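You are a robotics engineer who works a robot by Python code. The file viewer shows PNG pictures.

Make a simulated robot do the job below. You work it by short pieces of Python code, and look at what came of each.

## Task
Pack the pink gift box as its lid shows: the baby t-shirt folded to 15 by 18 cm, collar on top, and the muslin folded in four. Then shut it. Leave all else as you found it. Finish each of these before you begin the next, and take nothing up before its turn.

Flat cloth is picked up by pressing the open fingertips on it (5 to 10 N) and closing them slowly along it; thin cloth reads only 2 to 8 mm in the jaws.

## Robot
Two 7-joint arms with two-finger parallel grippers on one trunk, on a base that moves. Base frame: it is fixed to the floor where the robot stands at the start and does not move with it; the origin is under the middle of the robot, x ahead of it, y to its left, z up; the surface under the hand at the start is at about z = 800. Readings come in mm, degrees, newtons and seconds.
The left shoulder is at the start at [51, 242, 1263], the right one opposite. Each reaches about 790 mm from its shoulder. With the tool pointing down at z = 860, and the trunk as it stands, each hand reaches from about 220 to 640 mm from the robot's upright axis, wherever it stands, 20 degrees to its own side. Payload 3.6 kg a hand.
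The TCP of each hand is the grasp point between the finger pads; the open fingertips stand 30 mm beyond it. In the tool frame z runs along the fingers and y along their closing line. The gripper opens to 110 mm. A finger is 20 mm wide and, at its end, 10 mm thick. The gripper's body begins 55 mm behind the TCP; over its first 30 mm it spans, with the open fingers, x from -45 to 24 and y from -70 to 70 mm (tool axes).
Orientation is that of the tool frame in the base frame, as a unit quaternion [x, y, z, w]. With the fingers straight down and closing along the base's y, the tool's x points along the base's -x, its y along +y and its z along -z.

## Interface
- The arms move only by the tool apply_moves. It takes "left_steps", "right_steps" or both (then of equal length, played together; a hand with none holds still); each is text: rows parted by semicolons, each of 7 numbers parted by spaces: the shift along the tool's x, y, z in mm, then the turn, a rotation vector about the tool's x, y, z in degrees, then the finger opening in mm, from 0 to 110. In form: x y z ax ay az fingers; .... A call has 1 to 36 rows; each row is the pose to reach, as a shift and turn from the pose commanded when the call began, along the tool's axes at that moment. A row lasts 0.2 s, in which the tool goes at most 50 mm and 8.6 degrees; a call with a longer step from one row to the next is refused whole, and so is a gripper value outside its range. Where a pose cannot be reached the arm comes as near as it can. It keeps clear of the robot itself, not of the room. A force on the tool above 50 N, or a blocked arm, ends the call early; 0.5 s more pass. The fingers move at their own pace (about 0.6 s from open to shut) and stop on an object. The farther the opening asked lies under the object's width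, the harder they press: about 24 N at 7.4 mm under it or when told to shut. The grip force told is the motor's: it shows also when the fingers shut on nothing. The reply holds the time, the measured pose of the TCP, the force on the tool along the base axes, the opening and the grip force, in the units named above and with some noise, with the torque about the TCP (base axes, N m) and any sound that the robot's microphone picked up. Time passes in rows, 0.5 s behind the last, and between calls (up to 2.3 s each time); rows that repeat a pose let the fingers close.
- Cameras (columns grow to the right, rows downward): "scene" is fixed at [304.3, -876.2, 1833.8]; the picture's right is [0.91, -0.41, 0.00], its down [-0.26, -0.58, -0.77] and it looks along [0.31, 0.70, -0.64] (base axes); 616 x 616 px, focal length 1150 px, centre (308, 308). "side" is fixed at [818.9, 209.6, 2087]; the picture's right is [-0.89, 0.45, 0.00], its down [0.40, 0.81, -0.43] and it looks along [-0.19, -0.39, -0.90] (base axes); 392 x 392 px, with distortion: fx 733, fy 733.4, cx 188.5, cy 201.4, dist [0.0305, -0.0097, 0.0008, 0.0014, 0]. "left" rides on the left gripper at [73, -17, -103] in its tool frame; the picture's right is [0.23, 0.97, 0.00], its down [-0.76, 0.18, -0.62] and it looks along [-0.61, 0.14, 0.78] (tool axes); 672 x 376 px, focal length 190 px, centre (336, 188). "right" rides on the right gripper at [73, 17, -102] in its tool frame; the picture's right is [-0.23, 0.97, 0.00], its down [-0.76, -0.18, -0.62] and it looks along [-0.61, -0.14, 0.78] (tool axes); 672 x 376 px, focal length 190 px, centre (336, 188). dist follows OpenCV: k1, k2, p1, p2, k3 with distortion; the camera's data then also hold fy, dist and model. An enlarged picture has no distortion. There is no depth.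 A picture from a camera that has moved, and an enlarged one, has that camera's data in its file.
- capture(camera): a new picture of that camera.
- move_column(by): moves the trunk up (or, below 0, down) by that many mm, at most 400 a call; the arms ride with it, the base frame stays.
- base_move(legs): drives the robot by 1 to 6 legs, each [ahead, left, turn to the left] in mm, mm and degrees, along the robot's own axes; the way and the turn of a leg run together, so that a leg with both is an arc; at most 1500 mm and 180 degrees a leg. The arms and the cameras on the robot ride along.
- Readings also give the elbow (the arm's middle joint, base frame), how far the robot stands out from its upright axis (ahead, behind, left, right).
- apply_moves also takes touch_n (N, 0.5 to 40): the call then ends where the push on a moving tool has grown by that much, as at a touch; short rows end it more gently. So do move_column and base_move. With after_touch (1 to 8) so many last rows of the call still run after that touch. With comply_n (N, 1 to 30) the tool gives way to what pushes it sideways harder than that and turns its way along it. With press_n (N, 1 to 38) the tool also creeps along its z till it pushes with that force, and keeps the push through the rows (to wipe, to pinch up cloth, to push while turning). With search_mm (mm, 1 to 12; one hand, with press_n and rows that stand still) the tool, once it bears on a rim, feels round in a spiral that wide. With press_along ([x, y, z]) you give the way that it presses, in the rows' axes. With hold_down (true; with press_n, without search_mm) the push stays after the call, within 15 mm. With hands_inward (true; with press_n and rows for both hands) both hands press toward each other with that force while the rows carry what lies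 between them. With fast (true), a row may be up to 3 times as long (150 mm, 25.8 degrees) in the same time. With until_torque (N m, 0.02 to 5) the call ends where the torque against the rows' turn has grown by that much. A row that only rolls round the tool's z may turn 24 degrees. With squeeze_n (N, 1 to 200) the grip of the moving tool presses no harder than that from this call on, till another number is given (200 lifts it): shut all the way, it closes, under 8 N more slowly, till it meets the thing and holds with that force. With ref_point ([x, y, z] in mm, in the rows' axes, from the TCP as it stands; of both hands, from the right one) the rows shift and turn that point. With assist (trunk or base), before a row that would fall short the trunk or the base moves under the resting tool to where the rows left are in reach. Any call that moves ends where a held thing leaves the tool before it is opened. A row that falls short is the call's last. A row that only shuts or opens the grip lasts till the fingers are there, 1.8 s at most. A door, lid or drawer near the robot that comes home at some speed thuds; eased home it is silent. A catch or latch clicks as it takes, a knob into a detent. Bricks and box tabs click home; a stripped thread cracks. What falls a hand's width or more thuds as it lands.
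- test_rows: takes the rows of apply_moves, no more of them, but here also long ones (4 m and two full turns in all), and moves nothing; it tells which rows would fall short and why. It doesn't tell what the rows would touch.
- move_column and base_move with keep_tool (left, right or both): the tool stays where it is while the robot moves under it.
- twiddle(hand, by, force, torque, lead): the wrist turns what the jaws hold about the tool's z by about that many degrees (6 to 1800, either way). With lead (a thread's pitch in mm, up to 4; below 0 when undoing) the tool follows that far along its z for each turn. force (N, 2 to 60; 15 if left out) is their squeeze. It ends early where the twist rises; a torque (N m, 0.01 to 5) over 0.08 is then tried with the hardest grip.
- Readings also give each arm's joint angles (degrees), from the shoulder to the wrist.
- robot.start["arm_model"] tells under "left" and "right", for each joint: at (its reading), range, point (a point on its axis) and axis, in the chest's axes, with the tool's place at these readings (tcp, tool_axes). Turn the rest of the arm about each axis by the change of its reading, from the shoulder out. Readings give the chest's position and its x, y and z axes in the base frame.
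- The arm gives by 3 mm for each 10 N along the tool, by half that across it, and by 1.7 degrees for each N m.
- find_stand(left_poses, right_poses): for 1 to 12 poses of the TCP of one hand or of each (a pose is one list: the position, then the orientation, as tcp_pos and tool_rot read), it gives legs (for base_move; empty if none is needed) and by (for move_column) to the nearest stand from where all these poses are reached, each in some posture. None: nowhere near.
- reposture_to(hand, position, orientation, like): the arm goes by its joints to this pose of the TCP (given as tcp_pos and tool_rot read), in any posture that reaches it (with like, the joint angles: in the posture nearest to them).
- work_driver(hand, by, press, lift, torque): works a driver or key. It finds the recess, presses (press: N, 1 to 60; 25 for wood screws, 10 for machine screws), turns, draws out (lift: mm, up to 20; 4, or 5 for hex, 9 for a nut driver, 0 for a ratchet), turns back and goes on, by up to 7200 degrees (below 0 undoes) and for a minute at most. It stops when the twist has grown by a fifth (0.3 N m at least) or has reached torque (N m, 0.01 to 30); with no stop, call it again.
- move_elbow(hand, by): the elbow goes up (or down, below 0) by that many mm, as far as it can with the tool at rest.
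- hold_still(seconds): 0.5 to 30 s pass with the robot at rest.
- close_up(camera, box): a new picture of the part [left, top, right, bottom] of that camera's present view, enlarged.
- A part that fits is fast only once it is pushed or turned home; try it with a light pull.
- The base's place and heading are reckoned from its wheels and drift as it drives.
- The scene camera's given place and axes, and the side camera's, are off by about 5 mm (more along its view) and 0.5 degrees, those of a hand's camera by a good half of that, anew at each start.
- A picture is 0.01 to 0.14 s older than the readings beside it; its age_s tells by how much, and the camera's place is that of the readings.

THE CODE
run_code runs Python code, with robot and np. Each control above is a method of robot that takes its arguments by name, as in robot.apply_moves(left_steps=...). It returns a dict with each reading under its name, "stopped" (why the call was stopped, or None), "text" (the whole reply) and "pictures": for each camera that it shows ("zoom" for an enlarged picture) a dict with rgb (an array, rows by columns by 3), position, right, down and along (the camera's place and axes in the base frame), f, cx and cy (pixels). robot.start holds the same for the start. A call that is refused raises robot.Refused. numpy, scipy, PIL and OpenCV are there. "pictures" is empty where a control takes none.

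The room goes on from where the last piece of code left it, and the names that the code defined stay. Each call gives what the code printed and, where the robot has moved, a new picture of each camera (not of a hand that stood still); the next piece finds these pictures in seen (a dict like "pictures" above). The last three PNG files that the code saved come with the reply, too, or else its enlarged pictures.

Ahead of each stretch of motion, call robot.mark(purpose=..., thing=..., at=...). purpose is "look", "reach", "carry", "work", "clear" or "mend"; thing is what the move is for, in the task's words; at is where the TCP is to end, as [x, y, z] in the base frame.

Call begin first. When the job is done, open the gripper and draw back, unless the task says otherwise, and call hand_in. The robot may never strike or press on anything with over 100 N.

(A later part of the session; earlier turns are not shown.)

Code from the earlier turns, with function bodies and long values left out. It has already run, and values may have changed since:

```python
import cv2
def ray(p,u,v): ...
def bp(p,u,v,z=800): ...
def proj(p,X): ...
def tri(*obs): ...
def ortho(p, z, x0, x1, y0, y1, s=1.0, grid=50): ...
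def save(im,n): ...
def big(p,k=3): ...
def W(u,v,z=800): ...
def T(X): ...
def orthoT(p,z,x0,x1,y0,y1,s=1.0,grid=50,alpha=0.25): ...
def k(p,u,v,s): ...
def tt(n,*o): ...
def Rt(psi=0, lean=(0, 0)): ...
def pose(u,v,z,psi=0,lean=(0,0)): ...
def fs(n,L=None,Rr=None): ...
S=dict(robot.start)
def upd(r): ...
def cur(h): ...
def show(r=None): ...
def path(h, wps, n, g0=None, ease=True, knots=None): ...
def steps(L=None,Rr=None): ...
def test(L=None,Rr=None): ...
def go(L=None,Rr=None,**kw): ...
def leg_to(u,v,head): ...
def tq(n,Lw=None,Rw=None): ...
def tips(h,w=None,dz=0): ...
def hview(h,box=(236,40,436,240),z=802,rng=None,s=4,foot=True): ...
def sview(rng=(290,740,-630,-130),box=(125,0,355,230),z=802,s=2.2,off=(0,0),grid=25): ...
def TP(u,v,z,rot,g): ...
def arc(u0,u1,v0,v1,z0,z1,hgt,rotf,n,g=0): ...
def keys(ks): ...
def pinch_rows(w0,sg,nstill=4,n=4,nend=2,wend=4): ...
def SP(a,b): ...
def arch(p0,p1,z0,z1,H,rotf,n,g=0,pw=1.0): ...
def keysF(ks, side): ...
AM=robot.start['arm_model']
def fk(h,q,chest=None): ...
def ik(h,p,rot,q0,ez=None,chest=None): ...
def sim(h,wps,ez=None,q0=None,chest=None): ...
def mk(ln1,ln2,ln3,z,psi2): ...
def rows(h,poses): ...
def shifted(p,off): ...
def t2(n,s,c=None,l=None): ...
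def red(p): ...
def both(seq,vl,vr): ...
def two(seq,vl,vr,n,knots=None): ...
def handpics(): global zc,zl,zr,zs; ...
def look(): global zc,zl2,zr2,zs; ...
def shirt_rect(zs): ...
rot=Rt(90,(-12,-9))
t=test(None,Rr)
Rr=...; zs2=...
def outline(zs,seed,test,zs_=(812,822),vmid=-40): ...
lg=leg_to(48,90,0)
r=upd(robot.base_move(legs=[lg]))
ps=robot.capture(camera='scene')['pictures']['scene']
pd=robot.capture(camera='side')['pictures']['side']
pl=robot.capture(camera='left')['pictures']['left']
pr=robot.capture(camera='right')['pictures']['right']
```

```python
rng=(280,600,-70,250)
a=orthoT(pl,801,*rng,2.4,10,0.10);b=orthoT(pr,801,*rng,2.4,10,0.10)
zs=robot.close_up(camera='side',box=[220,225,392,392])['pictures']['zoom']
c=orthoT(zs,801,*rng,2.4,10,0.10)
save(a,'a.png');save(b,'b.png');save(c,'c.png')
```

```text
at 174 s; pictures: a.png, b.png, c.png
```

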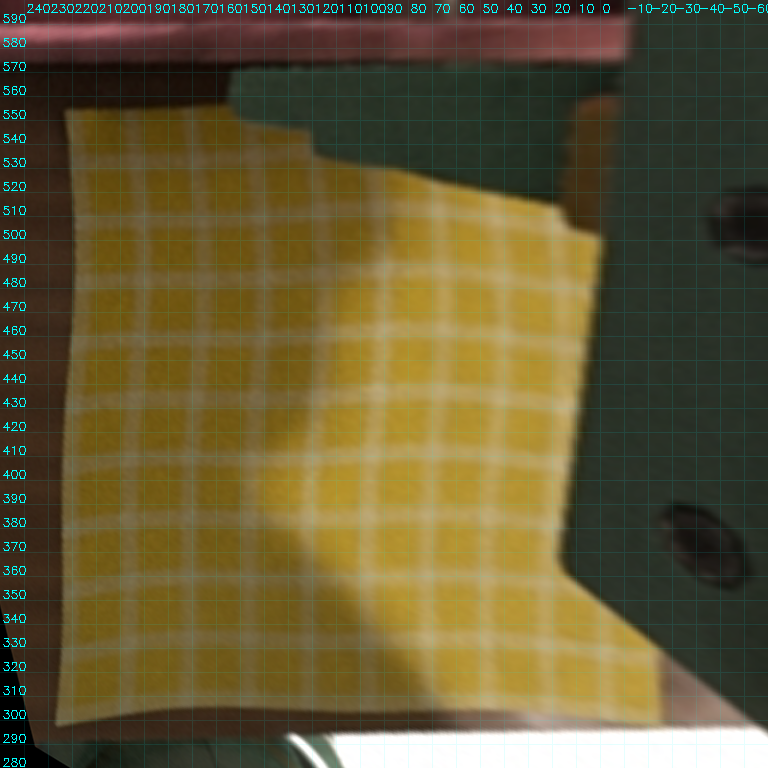

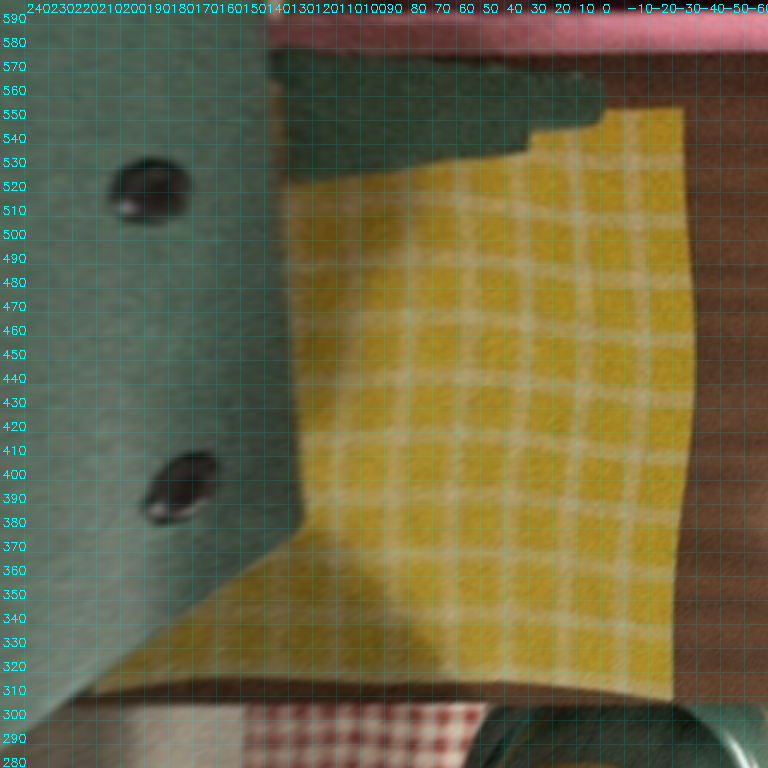

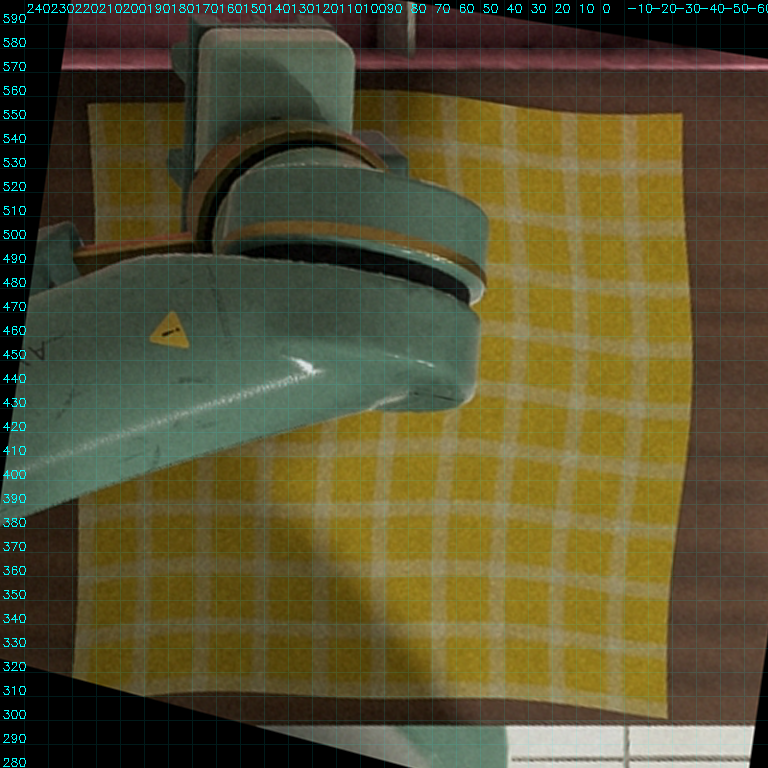

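```python
UN,UF=330,531
def seqfor(h,u):
    ps_=-180 if h=='left' else 180
    return [TP(u,92,860,Rt(ps_),28),TP(u,92,801,Rt(ps_),28),TP(u,25,940,Rt(ps_),0),TP(u,70,905,Rt(ps_),0),TP(u,175,810,Rt(ps_,(0,25)),0),TP(u,190,860,Rt(ps_,(0,15)),0)]
tq('left near',seqfor('left',UN),seqfor('right',UF))
tq('right near',seqfor('left',UF),seqfor('right',UN))
print(AM['left']['range'],AM['right']['range'])
for h,u in (('left',UN),('right',UF),('left',UF),('right',UN)):
    print(h,u);sim(h,seqfor(h,u))
```

```text
left near -> left hand would fall short: row 6 (row 6: joint 4 at its end (1 is at the shoulder); short by 36.0 mm and 8.0 degrees; the last pose is in reach with the trunk moved by 50.0 mm; with assist the robot looks for a place from which the rows are in reach)
right hand would fall short: row 5, 6 (row 5: joint 2 at its end (1 is at the shoulder); short by 14.0 mm and 2.0 degrees; the last pose is in reach with the trunk moved by -200.0 mm; with assist the robot looks for a place from which the rows are in reach)
right near -> every row is in reach
[[-66.0, 170.0], [-23.0, 147.0], [-147.0, 147.0], [2.0, 144.0], [-164.0, 164.0], [-164.0, 164.0], [-172.0, 172.0]] [[-66.0, 170.0], [-23.0, 147.0], [-147.0, 147.0], [2.0, 144.0], [-164.0, 164.0], [-164.0, 164.0], [-172.0, 172.0]]
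left 330
[330.  92. 890.] [  87   11  -95  128  112 -112  -26] err 0.0 elbow [ 434.9  361.8 1077.4]
[330.  92. 831.] [  78   12  -99  123  100 -111  -31] err 0.0 elbow [ 418.3  367.6 1029.3]
[330.  25. 970.] [ 100   -2  -88  117  127 -112  -25] err 0.0 elbow [ 442.7  291.5 1149.7]
[330.  70. 935.] [  95    6  -91  125  121 -112  -25] err 0.0 elbow [ 443.6  336.2 1119.8]
[330.  187.7 837.2] [ 67  51 -93 142  75 -76 -67] err 0.0 elbow [ 313.5  556.2 1030.8]
[330.  197.8 889. ] [ 83  46 -95 147  93 -90 -52] err 0.0 elbow [ 358.9  534.9 1080. ]
right 531
[531.  92. 890.] [  84   10  -82   88  112 -116  -66] err 0.0 elbow [ 433.  -180.  1065.7]
[531.  92. 831.] [  77   10  -83   84  102 -110  -71] err 0.0 elbow [ 420.7 -175.5 1029.7]
[531.  25. 970.] [  95   23  -82   99  127 -119  -64] err 0.0 elbow [ 431.3 -245.1 1129.6]
[531.  70. 935.] [  91   15  -83   93  120 -116  -64] err 0.0 elbow [ 438.6 -203.7 1106.2]
[531.  187.7 837.2] [  83  -31  -96   28  112 -125  -74] err 0.0 elbow [ 371.    34.9 1071.8]
[531.  197.8 889. ] [  89  -21  -90   49  118 -125  -66] err 0.0 elbow [ 408.6  -14.3 1096.9]
left 531
[531.  92. 890.] [  85   11  -84   89  113 -113  -67] err 0.0 elbow [ 433.7  364.6 1073.8]
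[531.  92. 831.] [  78   11  -85   85  103 -108  -72] err 0.0 elbow [ 422.5  359.9 1037.5]
[531.  25. 970.] [  97    0  -84   78  125 -117  -62] err 0.0 elbow [ 443.3  299.8 1134.9]
[531.  70. 935.] [  92    8  -84   86  120 -115  -64] err 0.0 elbow [ 442.1  345.1 1108.9]
[531.  187.7 837.2] [ 66  37 -70 101 101 -85 -99] err 0.0 elbow [ 355.2  498.1 1008.3]
[531.  197.8 889. ] [ 78  36 -75 104 109 -98 -86] err 0.0 elbow [ 381.4  494.2 1054.6]
right 330
[330.  92. 890.] [  84   10  -93  127  113 -116  -25] err 0.0 elbow [ 432.8 -178.1 1064.6]
[330.  92. 831.] [  75   11  -97  123  101 -115  -30] err 0.0 elbow [ 413.8 -185.  1016.4]
[330.  25. 970.] [  99   23  -87  139  129 -114  -26] err 0.0 elbow [ 431.8 -245.5 1144.2]
[330.  70. 935.] [  93   14  -90  132  121 -114  -24] err 0.0 elbow [ 440.6 -197.3 1113.5]
[330.  187.7 837.2] [  87  -23 -107   84  131 -125  -26] err 0.0 elbow [ 399.3   -4.2 1079.6]
[330.  197.8 889. ] [  91  -18  -98   94  129 -123  -24] err 0.0 elbow [ 415.9  -28.  1101.4]
at 174 s; pictures: scene, side
```

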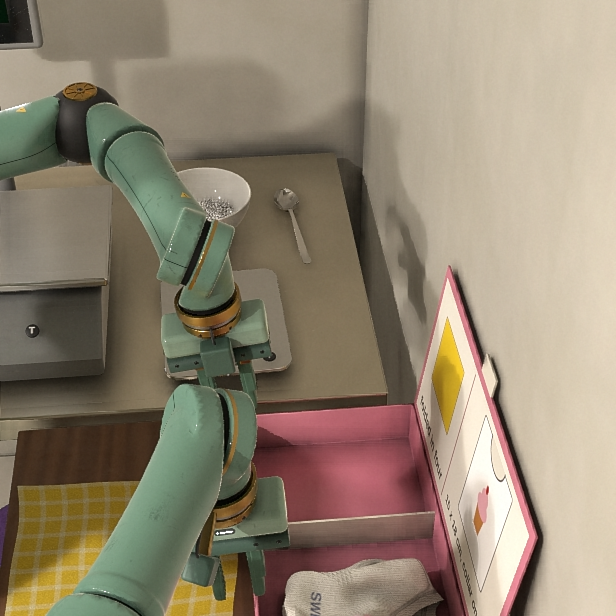

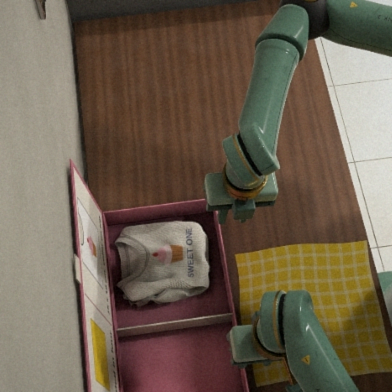

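```python
UN,UF=332,537
L=path('left',[TP(548,140,890,Rt(-145),29),TP(UF,92,826,Rt(-180),29)],14,knots=[0.58,1])
Rr=path('right',[TP(410,0,885,Rt(140),29),TP(UN,96,826,Rt(180),29)],14,knots=[0.55,1])
r=test(L,Rr)
if 'every row' in r['text']:
    robot.mark(purpose='reach',thing='muslin',at=W(UF,92,856).tolist())
    go(L,Rr)
    save(hview('left',box=(186,20,486,240),z=801,rng=(420,570,-50,230),s=3),'a.png')
    save(hview('right',box=(186,20,486,240),z=801,rng=(280,430,-50,240),s=3),'b.png')
```

```text
TEST: every row is in reach
Traceback (most recent call last):
  File "code80", line 7, in <module>
    go(L,Rr)
    ~~^^^^^^
  File "code7", line 45, in go
    r=upd(robot.apply_moves(**steps(L,Rr),**kw));show(r);return r
          ~~~~~~~~~~~~~~~~~^^^^^^^^^^^^^^^^^^^^
Refused: row 7 steps farther than a row can; nothing moved
at 174 s; pictures: scene, side
```

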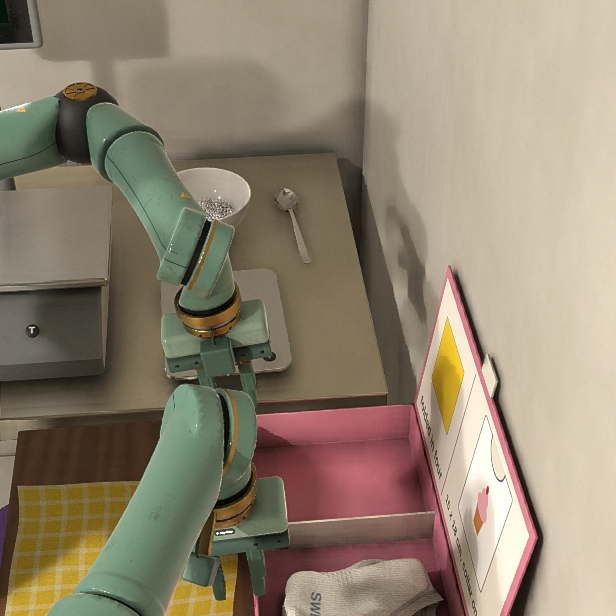

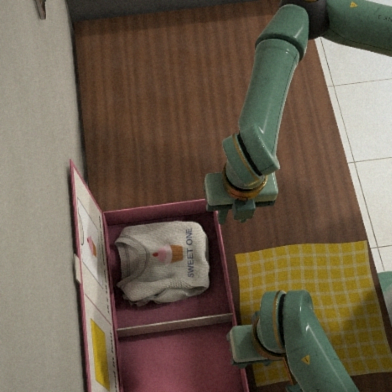

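```python
L=path('left',[TP(548,140,890,Rt(-145),29),TP(UF,92,826,Rt(-180),29)],15,knots=[0.6,1])
Rr=path('right',[TP(410,0,885,Rt(140),29),TP(UN,96,826,Rt(180),29)],15,knots=[0.555,1])
r=test(L,Rr)
if 'every row' in r['text']:
    robot.mark(purpose='reach',thing='muslin',at=W(UF,92,856).tolist())
    go(L,Rr)
    save(hview('left',box=(186,20,486,240),z=801,rng=(420,570,-50,230),s=3),'a.png')
    save(hview('right',box=(186,20,486,240),z=801,rng=(280,430,-50,240),s=3),'b.png')
```

```text
TEST: every row is in reach
left T [537.3  92.5 855.9] tip [537.3  92.4 825.9] z [ 0. -0. -1.] psi 179.9 F [0.1, -0.2, -0.3] w 29.7 g 0.1 q [81, 11, -83, 85, 107, -111, -71] el [ 426.5  361.1 1050.2]
right T [331.7  96.6 856.9] tip [331.7  96.5 826.9] z [ 0.   -0.01 -1.  ] psi -179.7 F [0.0, 0.0, 0.0] w 29.1 g 0.1 q [80, 10, -96, 124, 106, -115, -28] el [ 423.9 -176.5 1039. ]
t 177.3 base [77.3, 68.7, -18.5] out [590.0, 290.0, 330.0, 330.0] chest [ 113.2   89.7 1154.7]
at 177 s; pictures: scene, right, left, side, a.png, b.png
```

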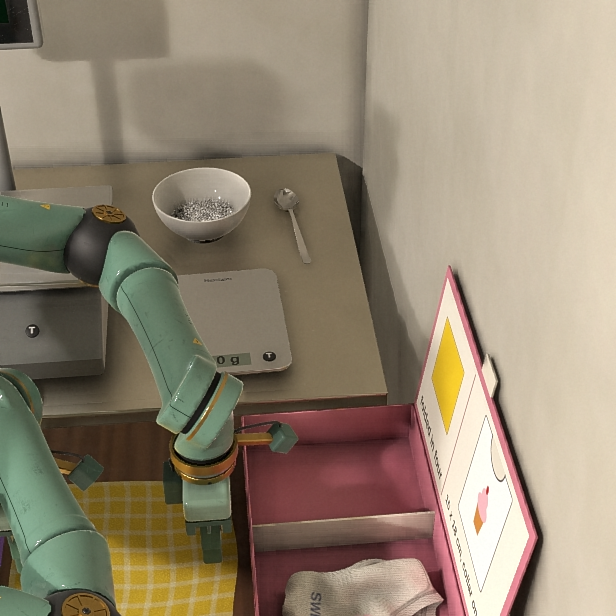

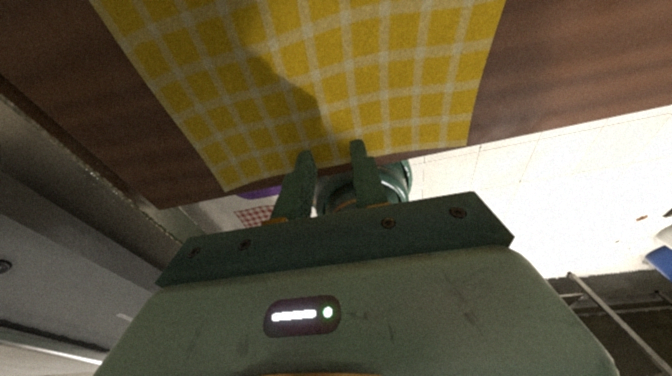

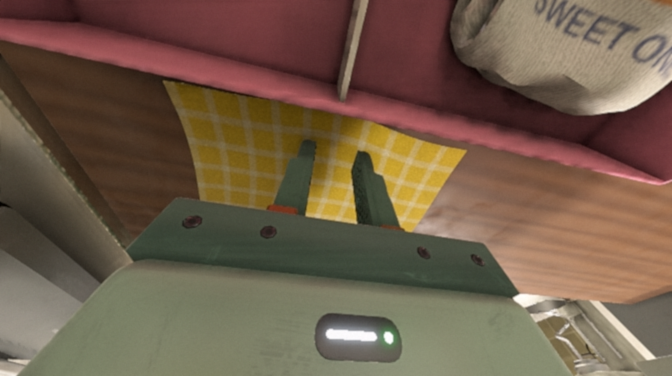

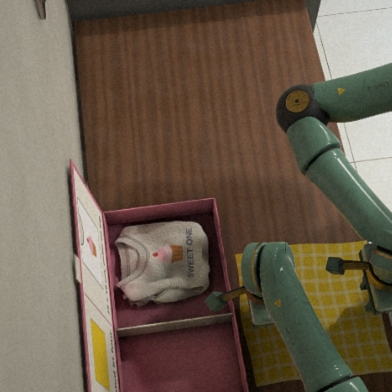

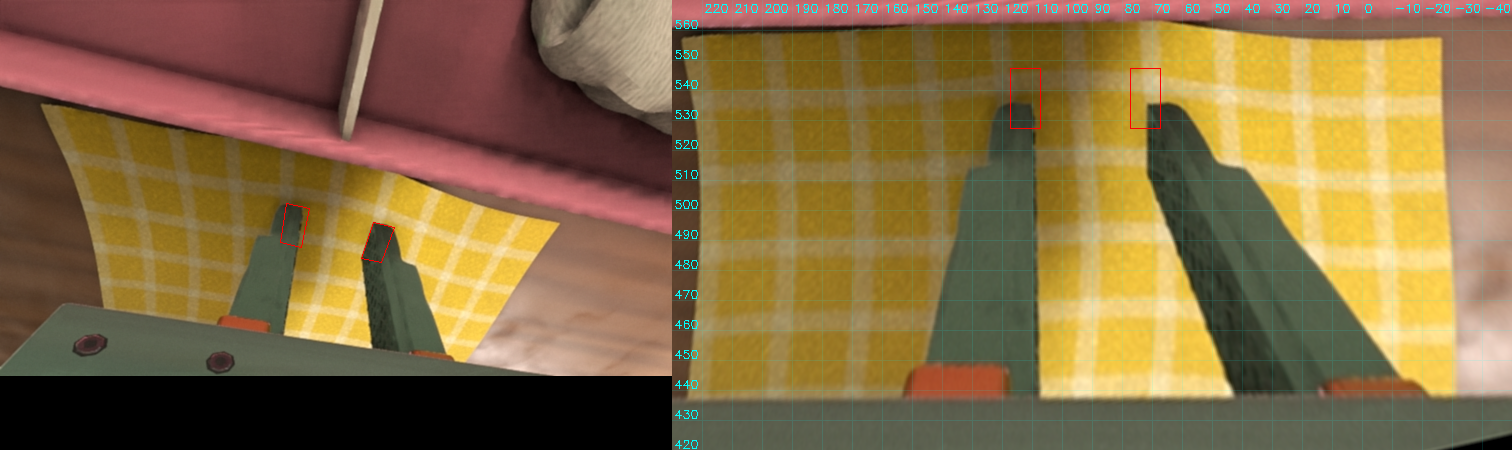

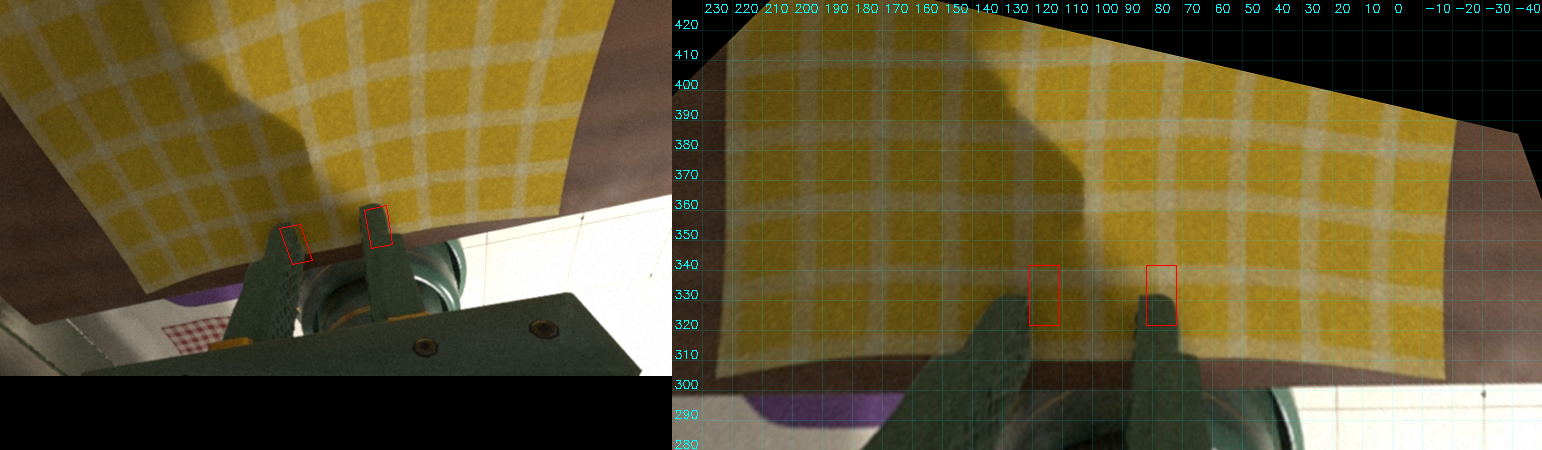

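```python
robot.mark(purpose='reach',thing='muslin',at=W(540,97.3,830).tolist())
L=path('left',[TP(540,97.3,804.5,Rt(-180),29)],3,g0=29)
Rr=path('right',[TP(333,100.3,802.5,Rt(180),29)],3,g0=29)
go(L,Rr)
pr_=pinch_rows(29,0,nstill=4,n=5,nend=2)
print(pr_)
r=upd(robot.apply_moves(left_steps=pr_,right_steps=pr_,press_n=7));show(r)
save(hview('left',box=(236,70,436,230),z=801,rng=(470,570,-40,230),s=3),'a.png')
save(hview('right',box=(236,70,436,230),z=801,rng=(290,400,-40,240),s=3),'b.png')
```

```text
left T [539.3  96.7 834.6] tip [539.3  96.9 804.6] z [-0.    0.01 -1.  ] psi 180.0 F [0.3, 0.0, -0.4] w 29.7 g 0.0 q [79, 11, -84, 84, 104, -109, -73] el [ 423.2  361.  1038. ]
right T [333.1 100.1 831.6] tip [333.  100.2 801.6] z [-0.    0.01 -1.  ] psi 179.7 F [-0.3, 0.0, 0.0] w 29.1 g 0.1 q [75, 10, -96, 121, 101, -115, -30] el [ 414.2 -178.8 1013.9]
t 178.4 base [77.3, 68.7, -18.5] out [590.0, 290.0, 330.0, 340.0] chest [ 113.6   89.2 1153.9]
0 0.00 0 0 0 0 29.0; 0 0.00 0 0 0 0 29.0; 0 0.00 0 0 0 0 29.0; 0 0.00 0 0 0 0 29.0; 0 0.00 0 0 0 0 24.9; 0 0.00 0 0 0 0 20.8; 0 0.00 0 0 0 0 16.6; 0 0.00 0 0 0 0 12.5; 0 0.00 0 0 0 0 0.0; 0 0.00 0 0 0 0 0.0; 0 0.00 0 0 0 0 0.0
left T [539.6  95.9 829.9] tip [539.5  96.  799.9] z [-0.    0.01 -1.  ] psi -179.9 F [-0.9, 0.9, 6.8] w 3.0 g 3.3 q [78, 10, -84, 83, 103, -109, -74] el [ 421.7  359.3 1035. ]
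right T [333.  100.5 829.5] tip [333.1 100.7 799.5] z [ 0.    0.01 -1.  ] psi 179.6 F [-0.5, -0.8, 6.5] w 1.8 g 23.8 q [74, 10, -96, 121, 101, -115, -30] el [ 413.3 -179.1 1011.9]
t 186.4 base [77.3, 68.7, -18.5] out [590.0, 290.0, 330.0, 340.0] chest [ 112.6   89.3 1153.9]
at 186 s; pictures: scene, right, left, side, a.png, b.png
```

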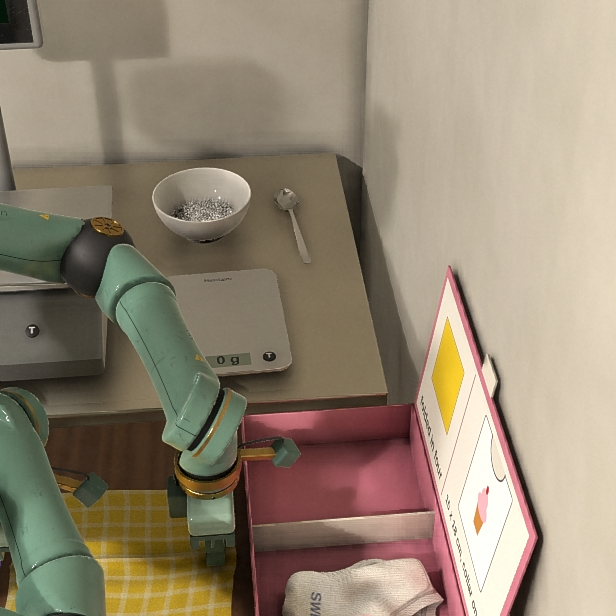

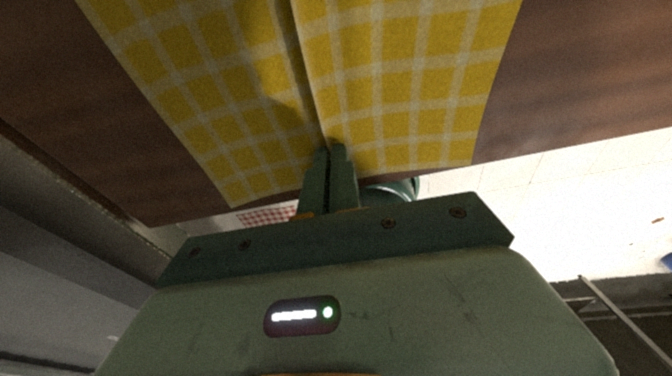

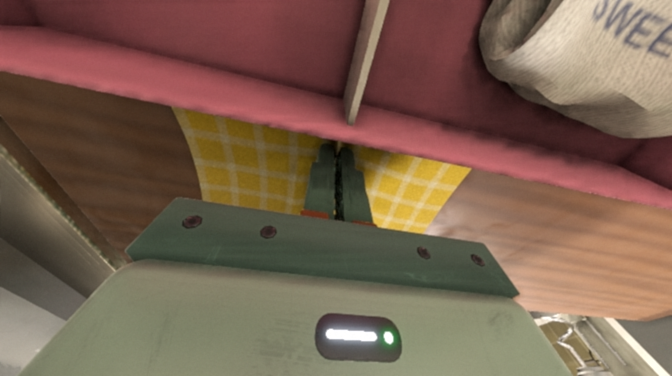

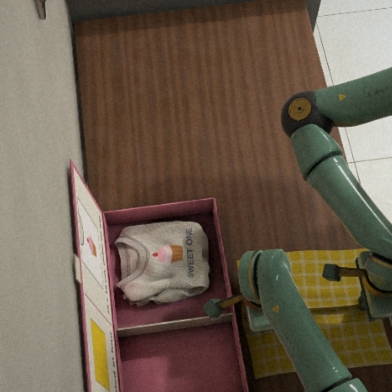

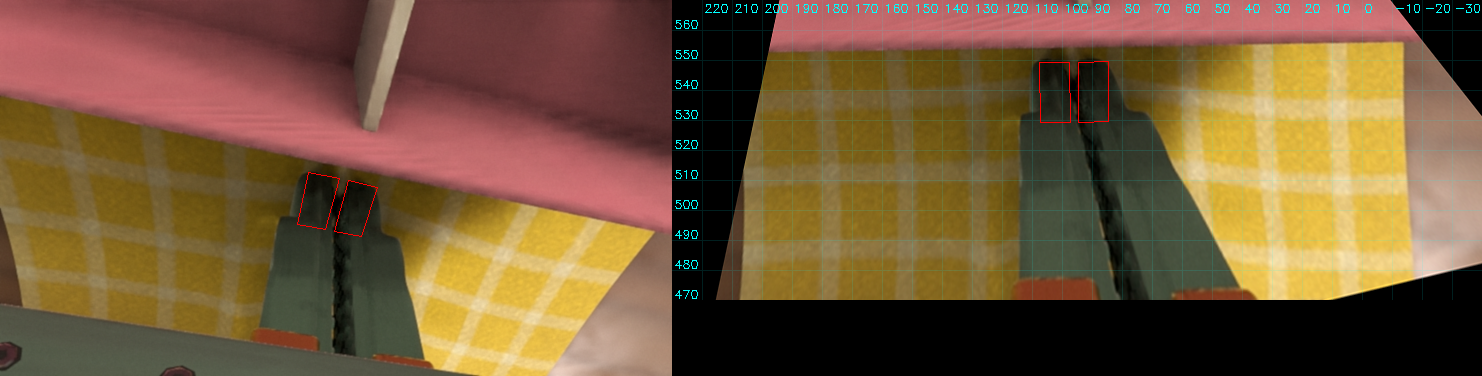

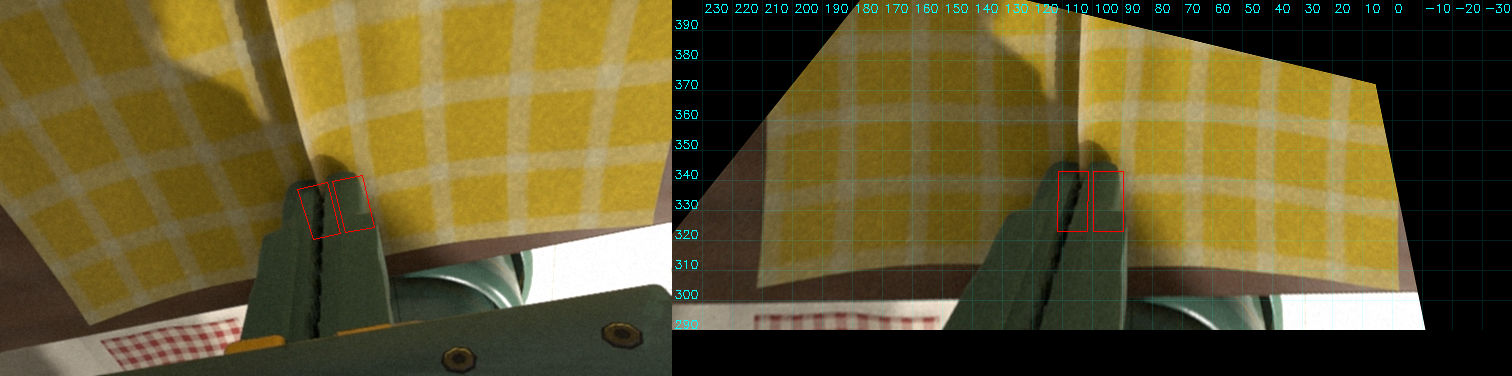

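```python
robot.mark(purpose='work',thing='muslin',at=W(540,35,970).tolist())
L=path('left',[TP(540,92,818,Rt(-180),0)],3,g0=0)
Rr=path('right',[TP(333,96,816,Rt(180),0)],3,g0=0)
go(L,Rr)
save(hview('left',box=(236,70,436,230),z=801,rng=(470,570,-40,230),s=3),'a.png')
save(hview('right',box=(236,70,436,230),z=801,rng=(290,400,-40,240),s=3),'b.png')
```

```text
left T [540.1  93.1 845. ] tip [539.9  93.  815. ] z [-0.01 -0.   -1.  ] psi -179.9 F [-0.1, 0.1, -0.5] w 1.8 g 24.1 q [80, 10, -83, 84, 105, -110, -72] el [ 425.2  359.3 1043.8]
right T [333.4  95.7 842.5] tip [333.3  95.7 812.5] z [-0. -0. -1.] psi -179.9 F [0.2, 0.2, 0.1] w 1.8 g 24.0 q [77, 10, -96, 123, 104, -115, -29] el [ 418.8 -180.4 1025.1]
t 187.6 base [77.3, 68.7, -18.5] out [590.0, 290.0, 330.0, 340.0] chest [ 113.6   89.4 1153.8]
at 188 s; pictures: scene, right, left, side, a.png, b.png
```

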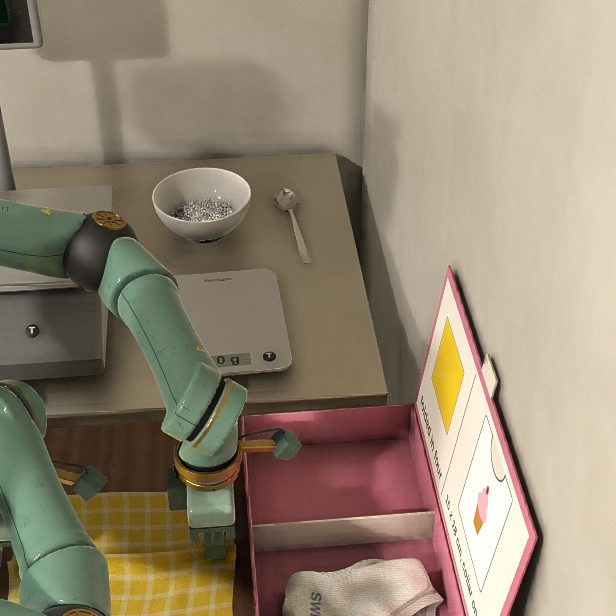

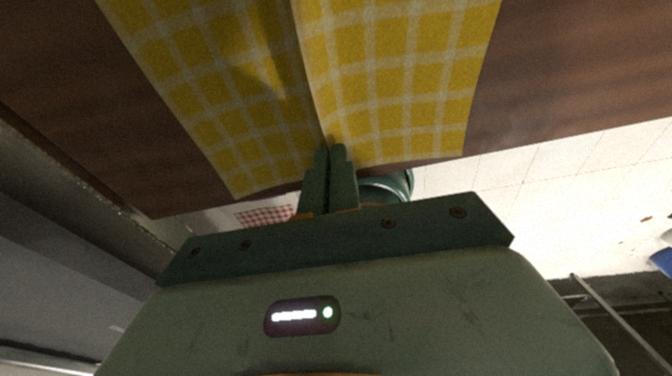

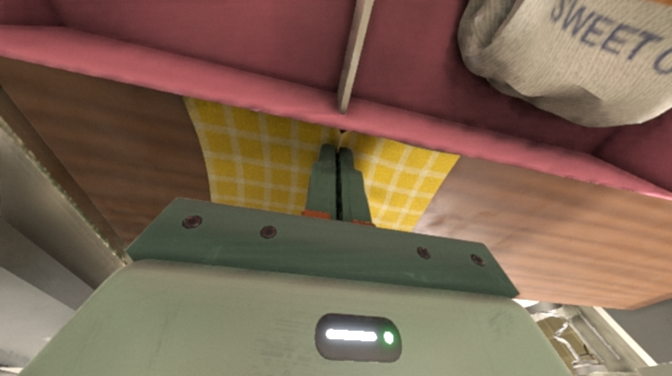

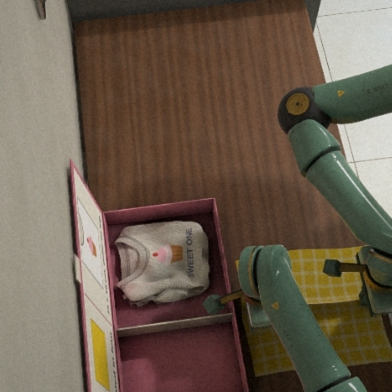

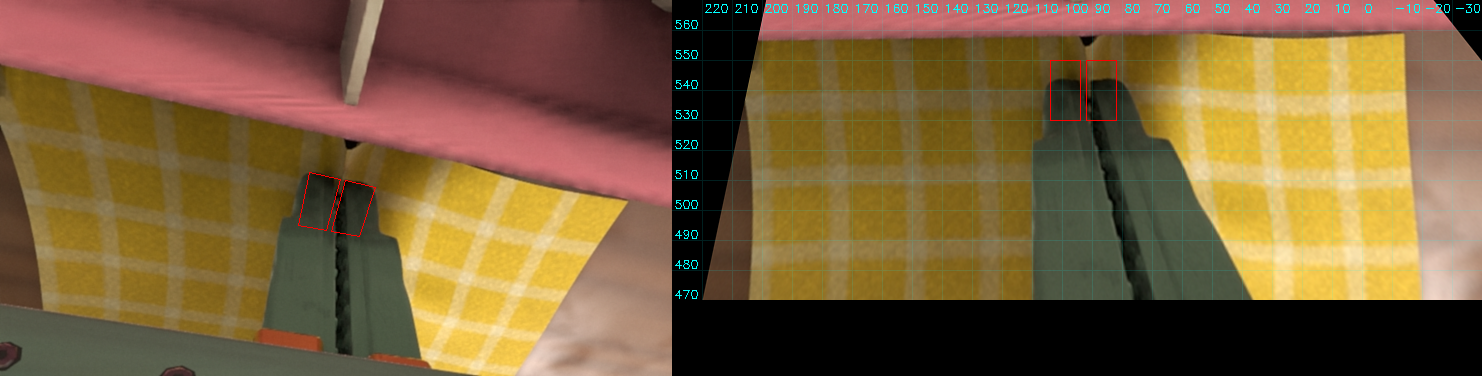

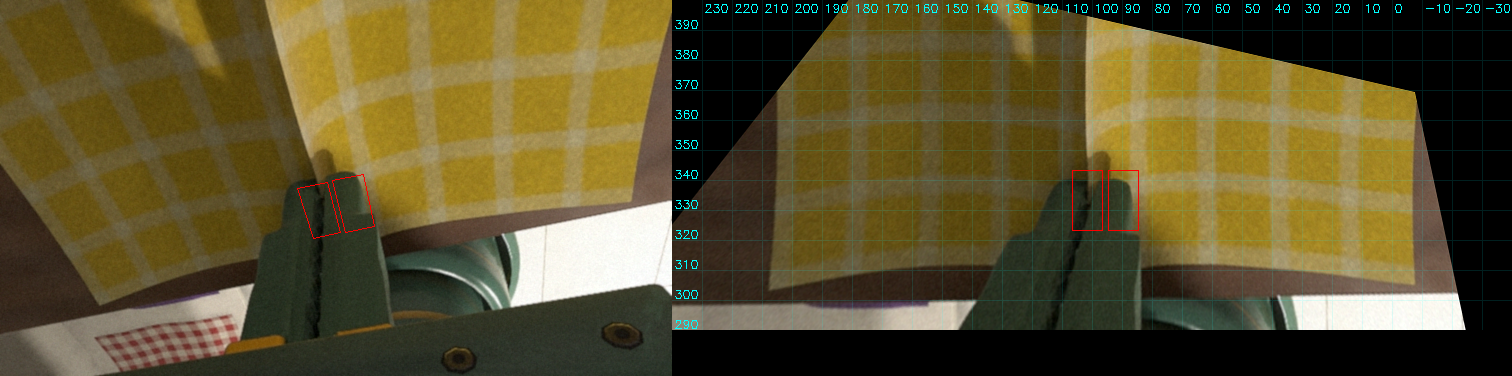

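```python
L=path('left',[TP(541.5,68,880,Rt(-180),0),TP(542,35,934,Rt(-180),0)],10,g0=0)
Rr=path('right',[TP(334.5,69.5,879,Rt(180),0),TP(335,35,933,Rt(180),0)],10,g0=0)
r=test(L,Rr)
go(L,Rr)
zl=robot.close_up(camera='left',box=[216,40,456,240])['pictures']['zoom']
zr=robot.close_up(camera='right',box=[216,0,456,200])['pictures']['zoom']
save(np.hstack([zl['rgb'],zr['rgb']]),'a.png')
zs=robot.close_up(camera='side',box=[220,190,392,362])['pictures']['zoom'];save(big(zs,2),'b.png')
zc=robot.close_up(camera='scene',box=[0,376,280,616])['pictures']['zoom'];save(zc['rgb'],'c.png')
```

```text
TEST: every row is in reach
left T [541.   35.  963.5] tip [541.1  34.8 933.5] z [ 0.   -0.01 -1.  ] psi -179.8 F [0.0, 0.0, -0.7] w 1.8 g 24.1 q [95, 1, -82, 78, 123, -118, -64] el [ 443.3  307.7 1125. ]
right T [334.8  34.6 963.2] tip [334.8  34.6 933.2] z [-0. -0. -1.] psi -179.9 F [0.6, -0.2, 0.3] w 1.8 g 24.2 q [97, 21, -86, 137, 128, -115, -26] el [ 434.5 -236.1 1134.1]
t 190.0 base [77.3, 68.7, -18.5] out [590.0, 290.0, 300.0, 390.0] chest [ 113.5   89.4 1154.2]
at 191 s; pictures: scene, right, left, side, a.png, b.png, c.png
```

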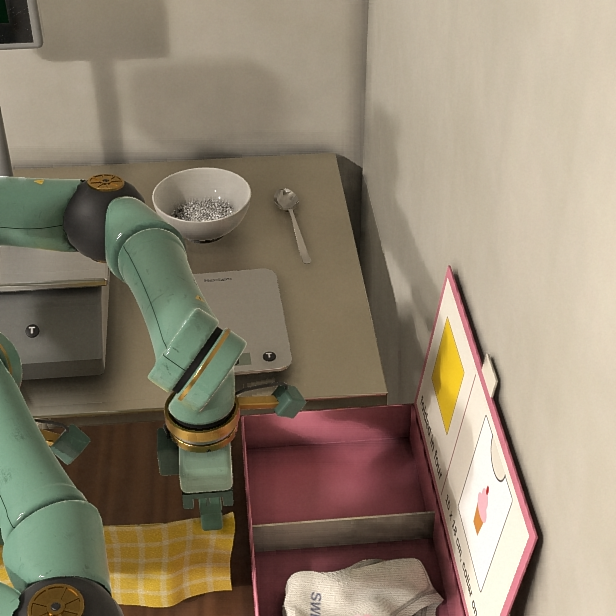

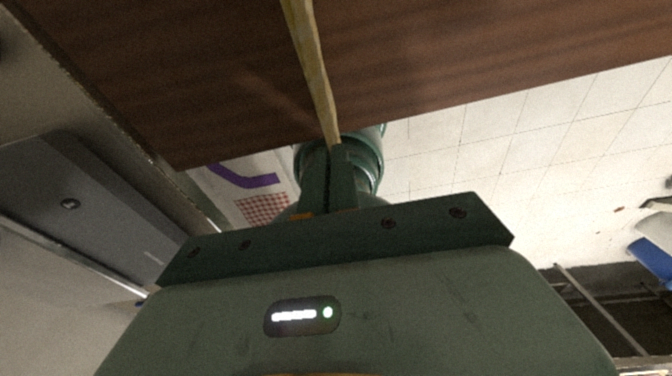

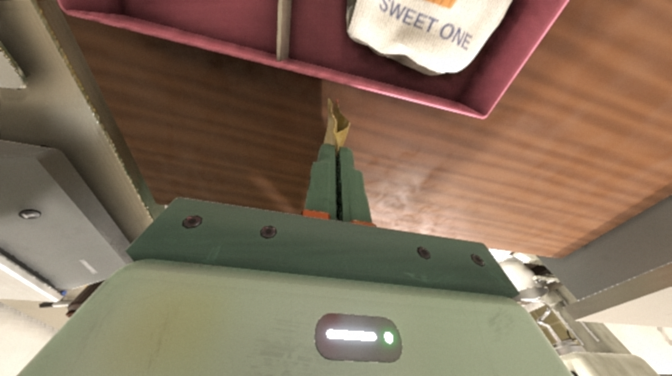

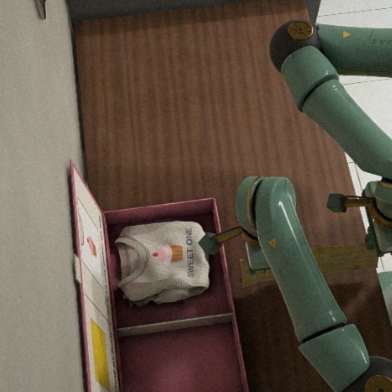

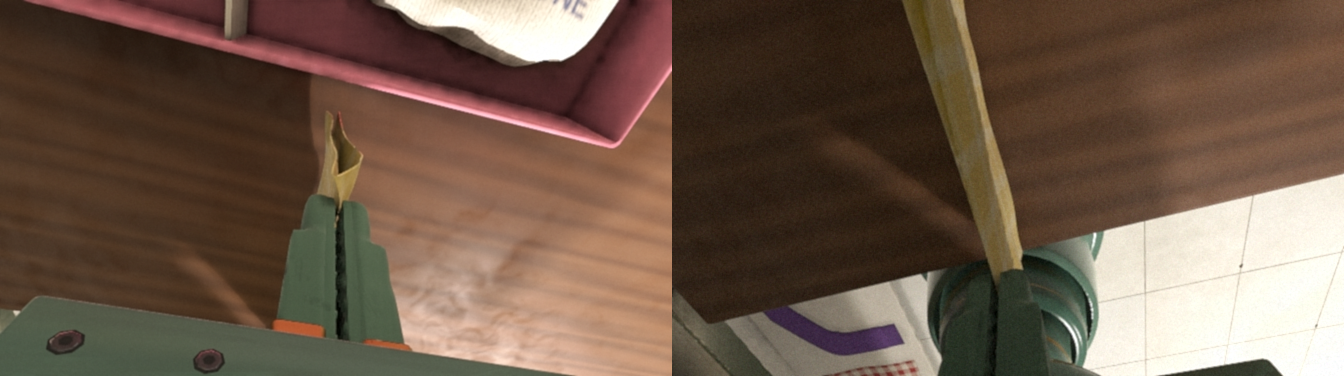

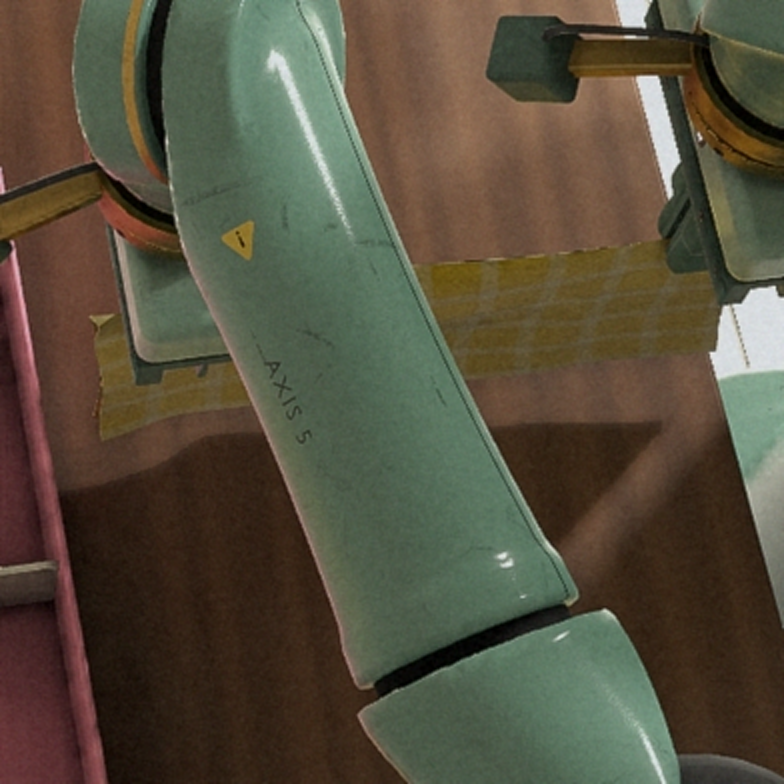

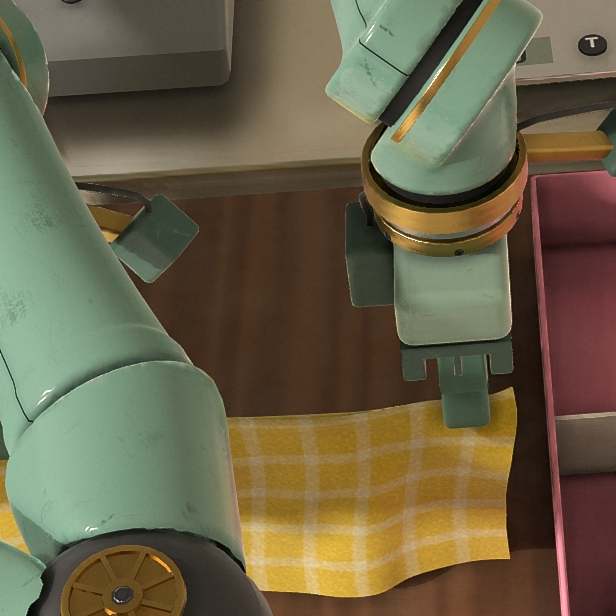

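```python
seq=[(50,919,1),(76,901,4),(103,879,9),(129,853,15),(153,828,21),(175,809,25)]
def lay(h,u,dz):
    ps_=-180 if h=='left' else 180
    a=path(h,[TP(u,v,z+dz,Rt(ps_,(0,l)),0) for v,z,l in seq],18,g0=0)
    b=keys([(0,u,175,809+dz,ps_,0,25,0),(1,u,175,809+dz,ps_,0,25,0),(1,u,176,811+dz,ps_,0,25,16),(1,u,178,812+dz,ps_,0,24,16),(2,u,190,818+dz,ps_,0,19,16),(2,u,197,838+dz,ps_,0,11,20),(1,u,197,850+dz,ps_,0,8,22)])
    return a,b
La,Lb=lay('left',541.5,0);Ra,Rb=lay('right',335,-1)
r=test(La+Lb,Ra+Rb)
```

```text
TEST: every row is in reach
at 191 s; pictures: scene, side
```

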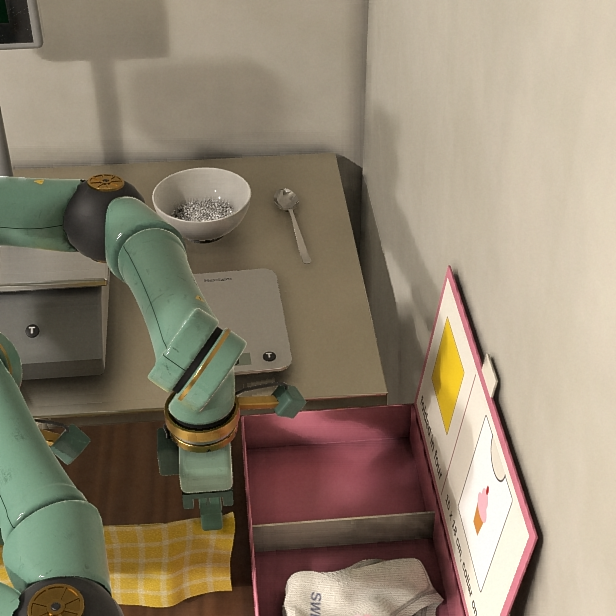

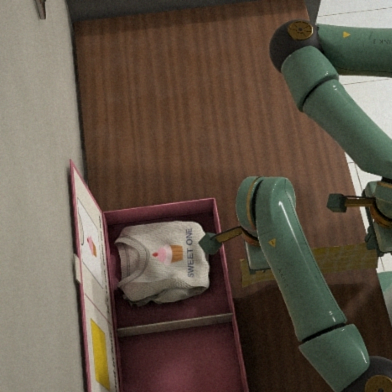

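```python
ps=seen['scene']
print('base corner',T(bp(ps,105,373,790)))
for z in (860,880,900,920,940): print(z,T(bp(ps,108,280,z)),T(bp(ps,112,187,z)))
for z in (900,1000,1100): print('pole',z,T(bp(ps,8,185,z)),T(bp(ps,40,45,z)))
sim('left',La[8::3]+Lb[3::2])
```

```text
base corner [406.3 406.8 790. ]
860 [413.9 517.4 860. ] [411.7 746.  860. ]
880 [417.1 491.7 880. ] [414.9 715.6 880. ]
900 [420.2 466.  900. ] [418.1 685.2 900. ]
920 [423.4 440.3 920. ] [421.3 654.8 920. ]
940 [426.5 414.5 940. ] [424.4 624.4 940. ]
pole 900 [266.9 705.2 900. ] [ 277.4 1146.8  900. ]
pole 1000 [ 299.  551. 1000.] [ 308.4  945.4 1000. ]
pole 1100 [ 331.1  396.8 1100. ] [ 339.3  743.9 1100. ]
[541.5 114.  903.2] [  81   19  -76   94  110 -107  -75] err 0.0 elbow [ 421.   409.1 1057.3]
[541.5 144.3 874.8] [  73   27  -71   97  105 -100  -84] err 0.0 elbow [ 395.7  447.1 1027. ]
[541.5 169.6 850.9] [ 67  32 -67  98 102 -93 -94] err 0.0 elbow [ 370.9  473.8 1006.3]
[541.5 187.7 836.2] [  63   35  -65   98  101  -89 -100] err 0.0 elbow [354.7 488.9 996.4]
[541.5 195.  842.9] [ 65  35 -67  99 102 -93 -97] err 0.0 elbow [ 360.2  490.  1005.8]
[541.5 201.3 857. ] [ 70  34 -70 100 104 -99 -90] err 0.0 elbow [ 373.5  485.7 1023.8]
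[541.5 201.2 879.7] [  77   32  -75  100  109 -107  -81] err 0.0 elbow [ 391.6  474.7 1049.1]
at 191 s; pictures: none, as the robot has not moved
```

```python
robot.mark(purpose='work',thing='muslin',at=La[-1][0].tolist())
go(La,Ra)
save(hview('left',box=(216,40,536,240),z=802,rng=(440,580,20,230),s=3),'a.png')
save(hview('right',box=(216,0,536,220),z=802,rng=(290,450,20,230),s=3),'b.png')
save(sview(rng=(280,600,-10,250),box=(220,225,392,392),s=2.4,grid=10),'c.png')
```

```text
left T [542.6 188.3 837.4] tip [542.5 175.9 810.1] z [-0.   -0.41 -0.91] psi 179.6 F [-1.0, 0.3, -0.2] w 1.8 g 24.1 q [63, 35, -65, 98, 102, -90, -100] el [355.7 488.1 997. ]
right T [335.4 188.2 836.4] tip [335.5 175.6 809.1] z [ 0.   -0.42 -0.91] psi -180.0 F [1.3, 0.4, 0.0] w 1.8 g 24.1 q [88, -23, -107, 83, 131, -124, -28] el [ 400.4   -5.3 1081.9]
t 195.4 base [77.3, 68.7, -18.5] out [600.0, 290.0, 470.0, 310.0] chest [ 113.5   89.5 1154. ]
at 195 s; pictures: scene, right, left, side, a.png, b.png, c.png
```

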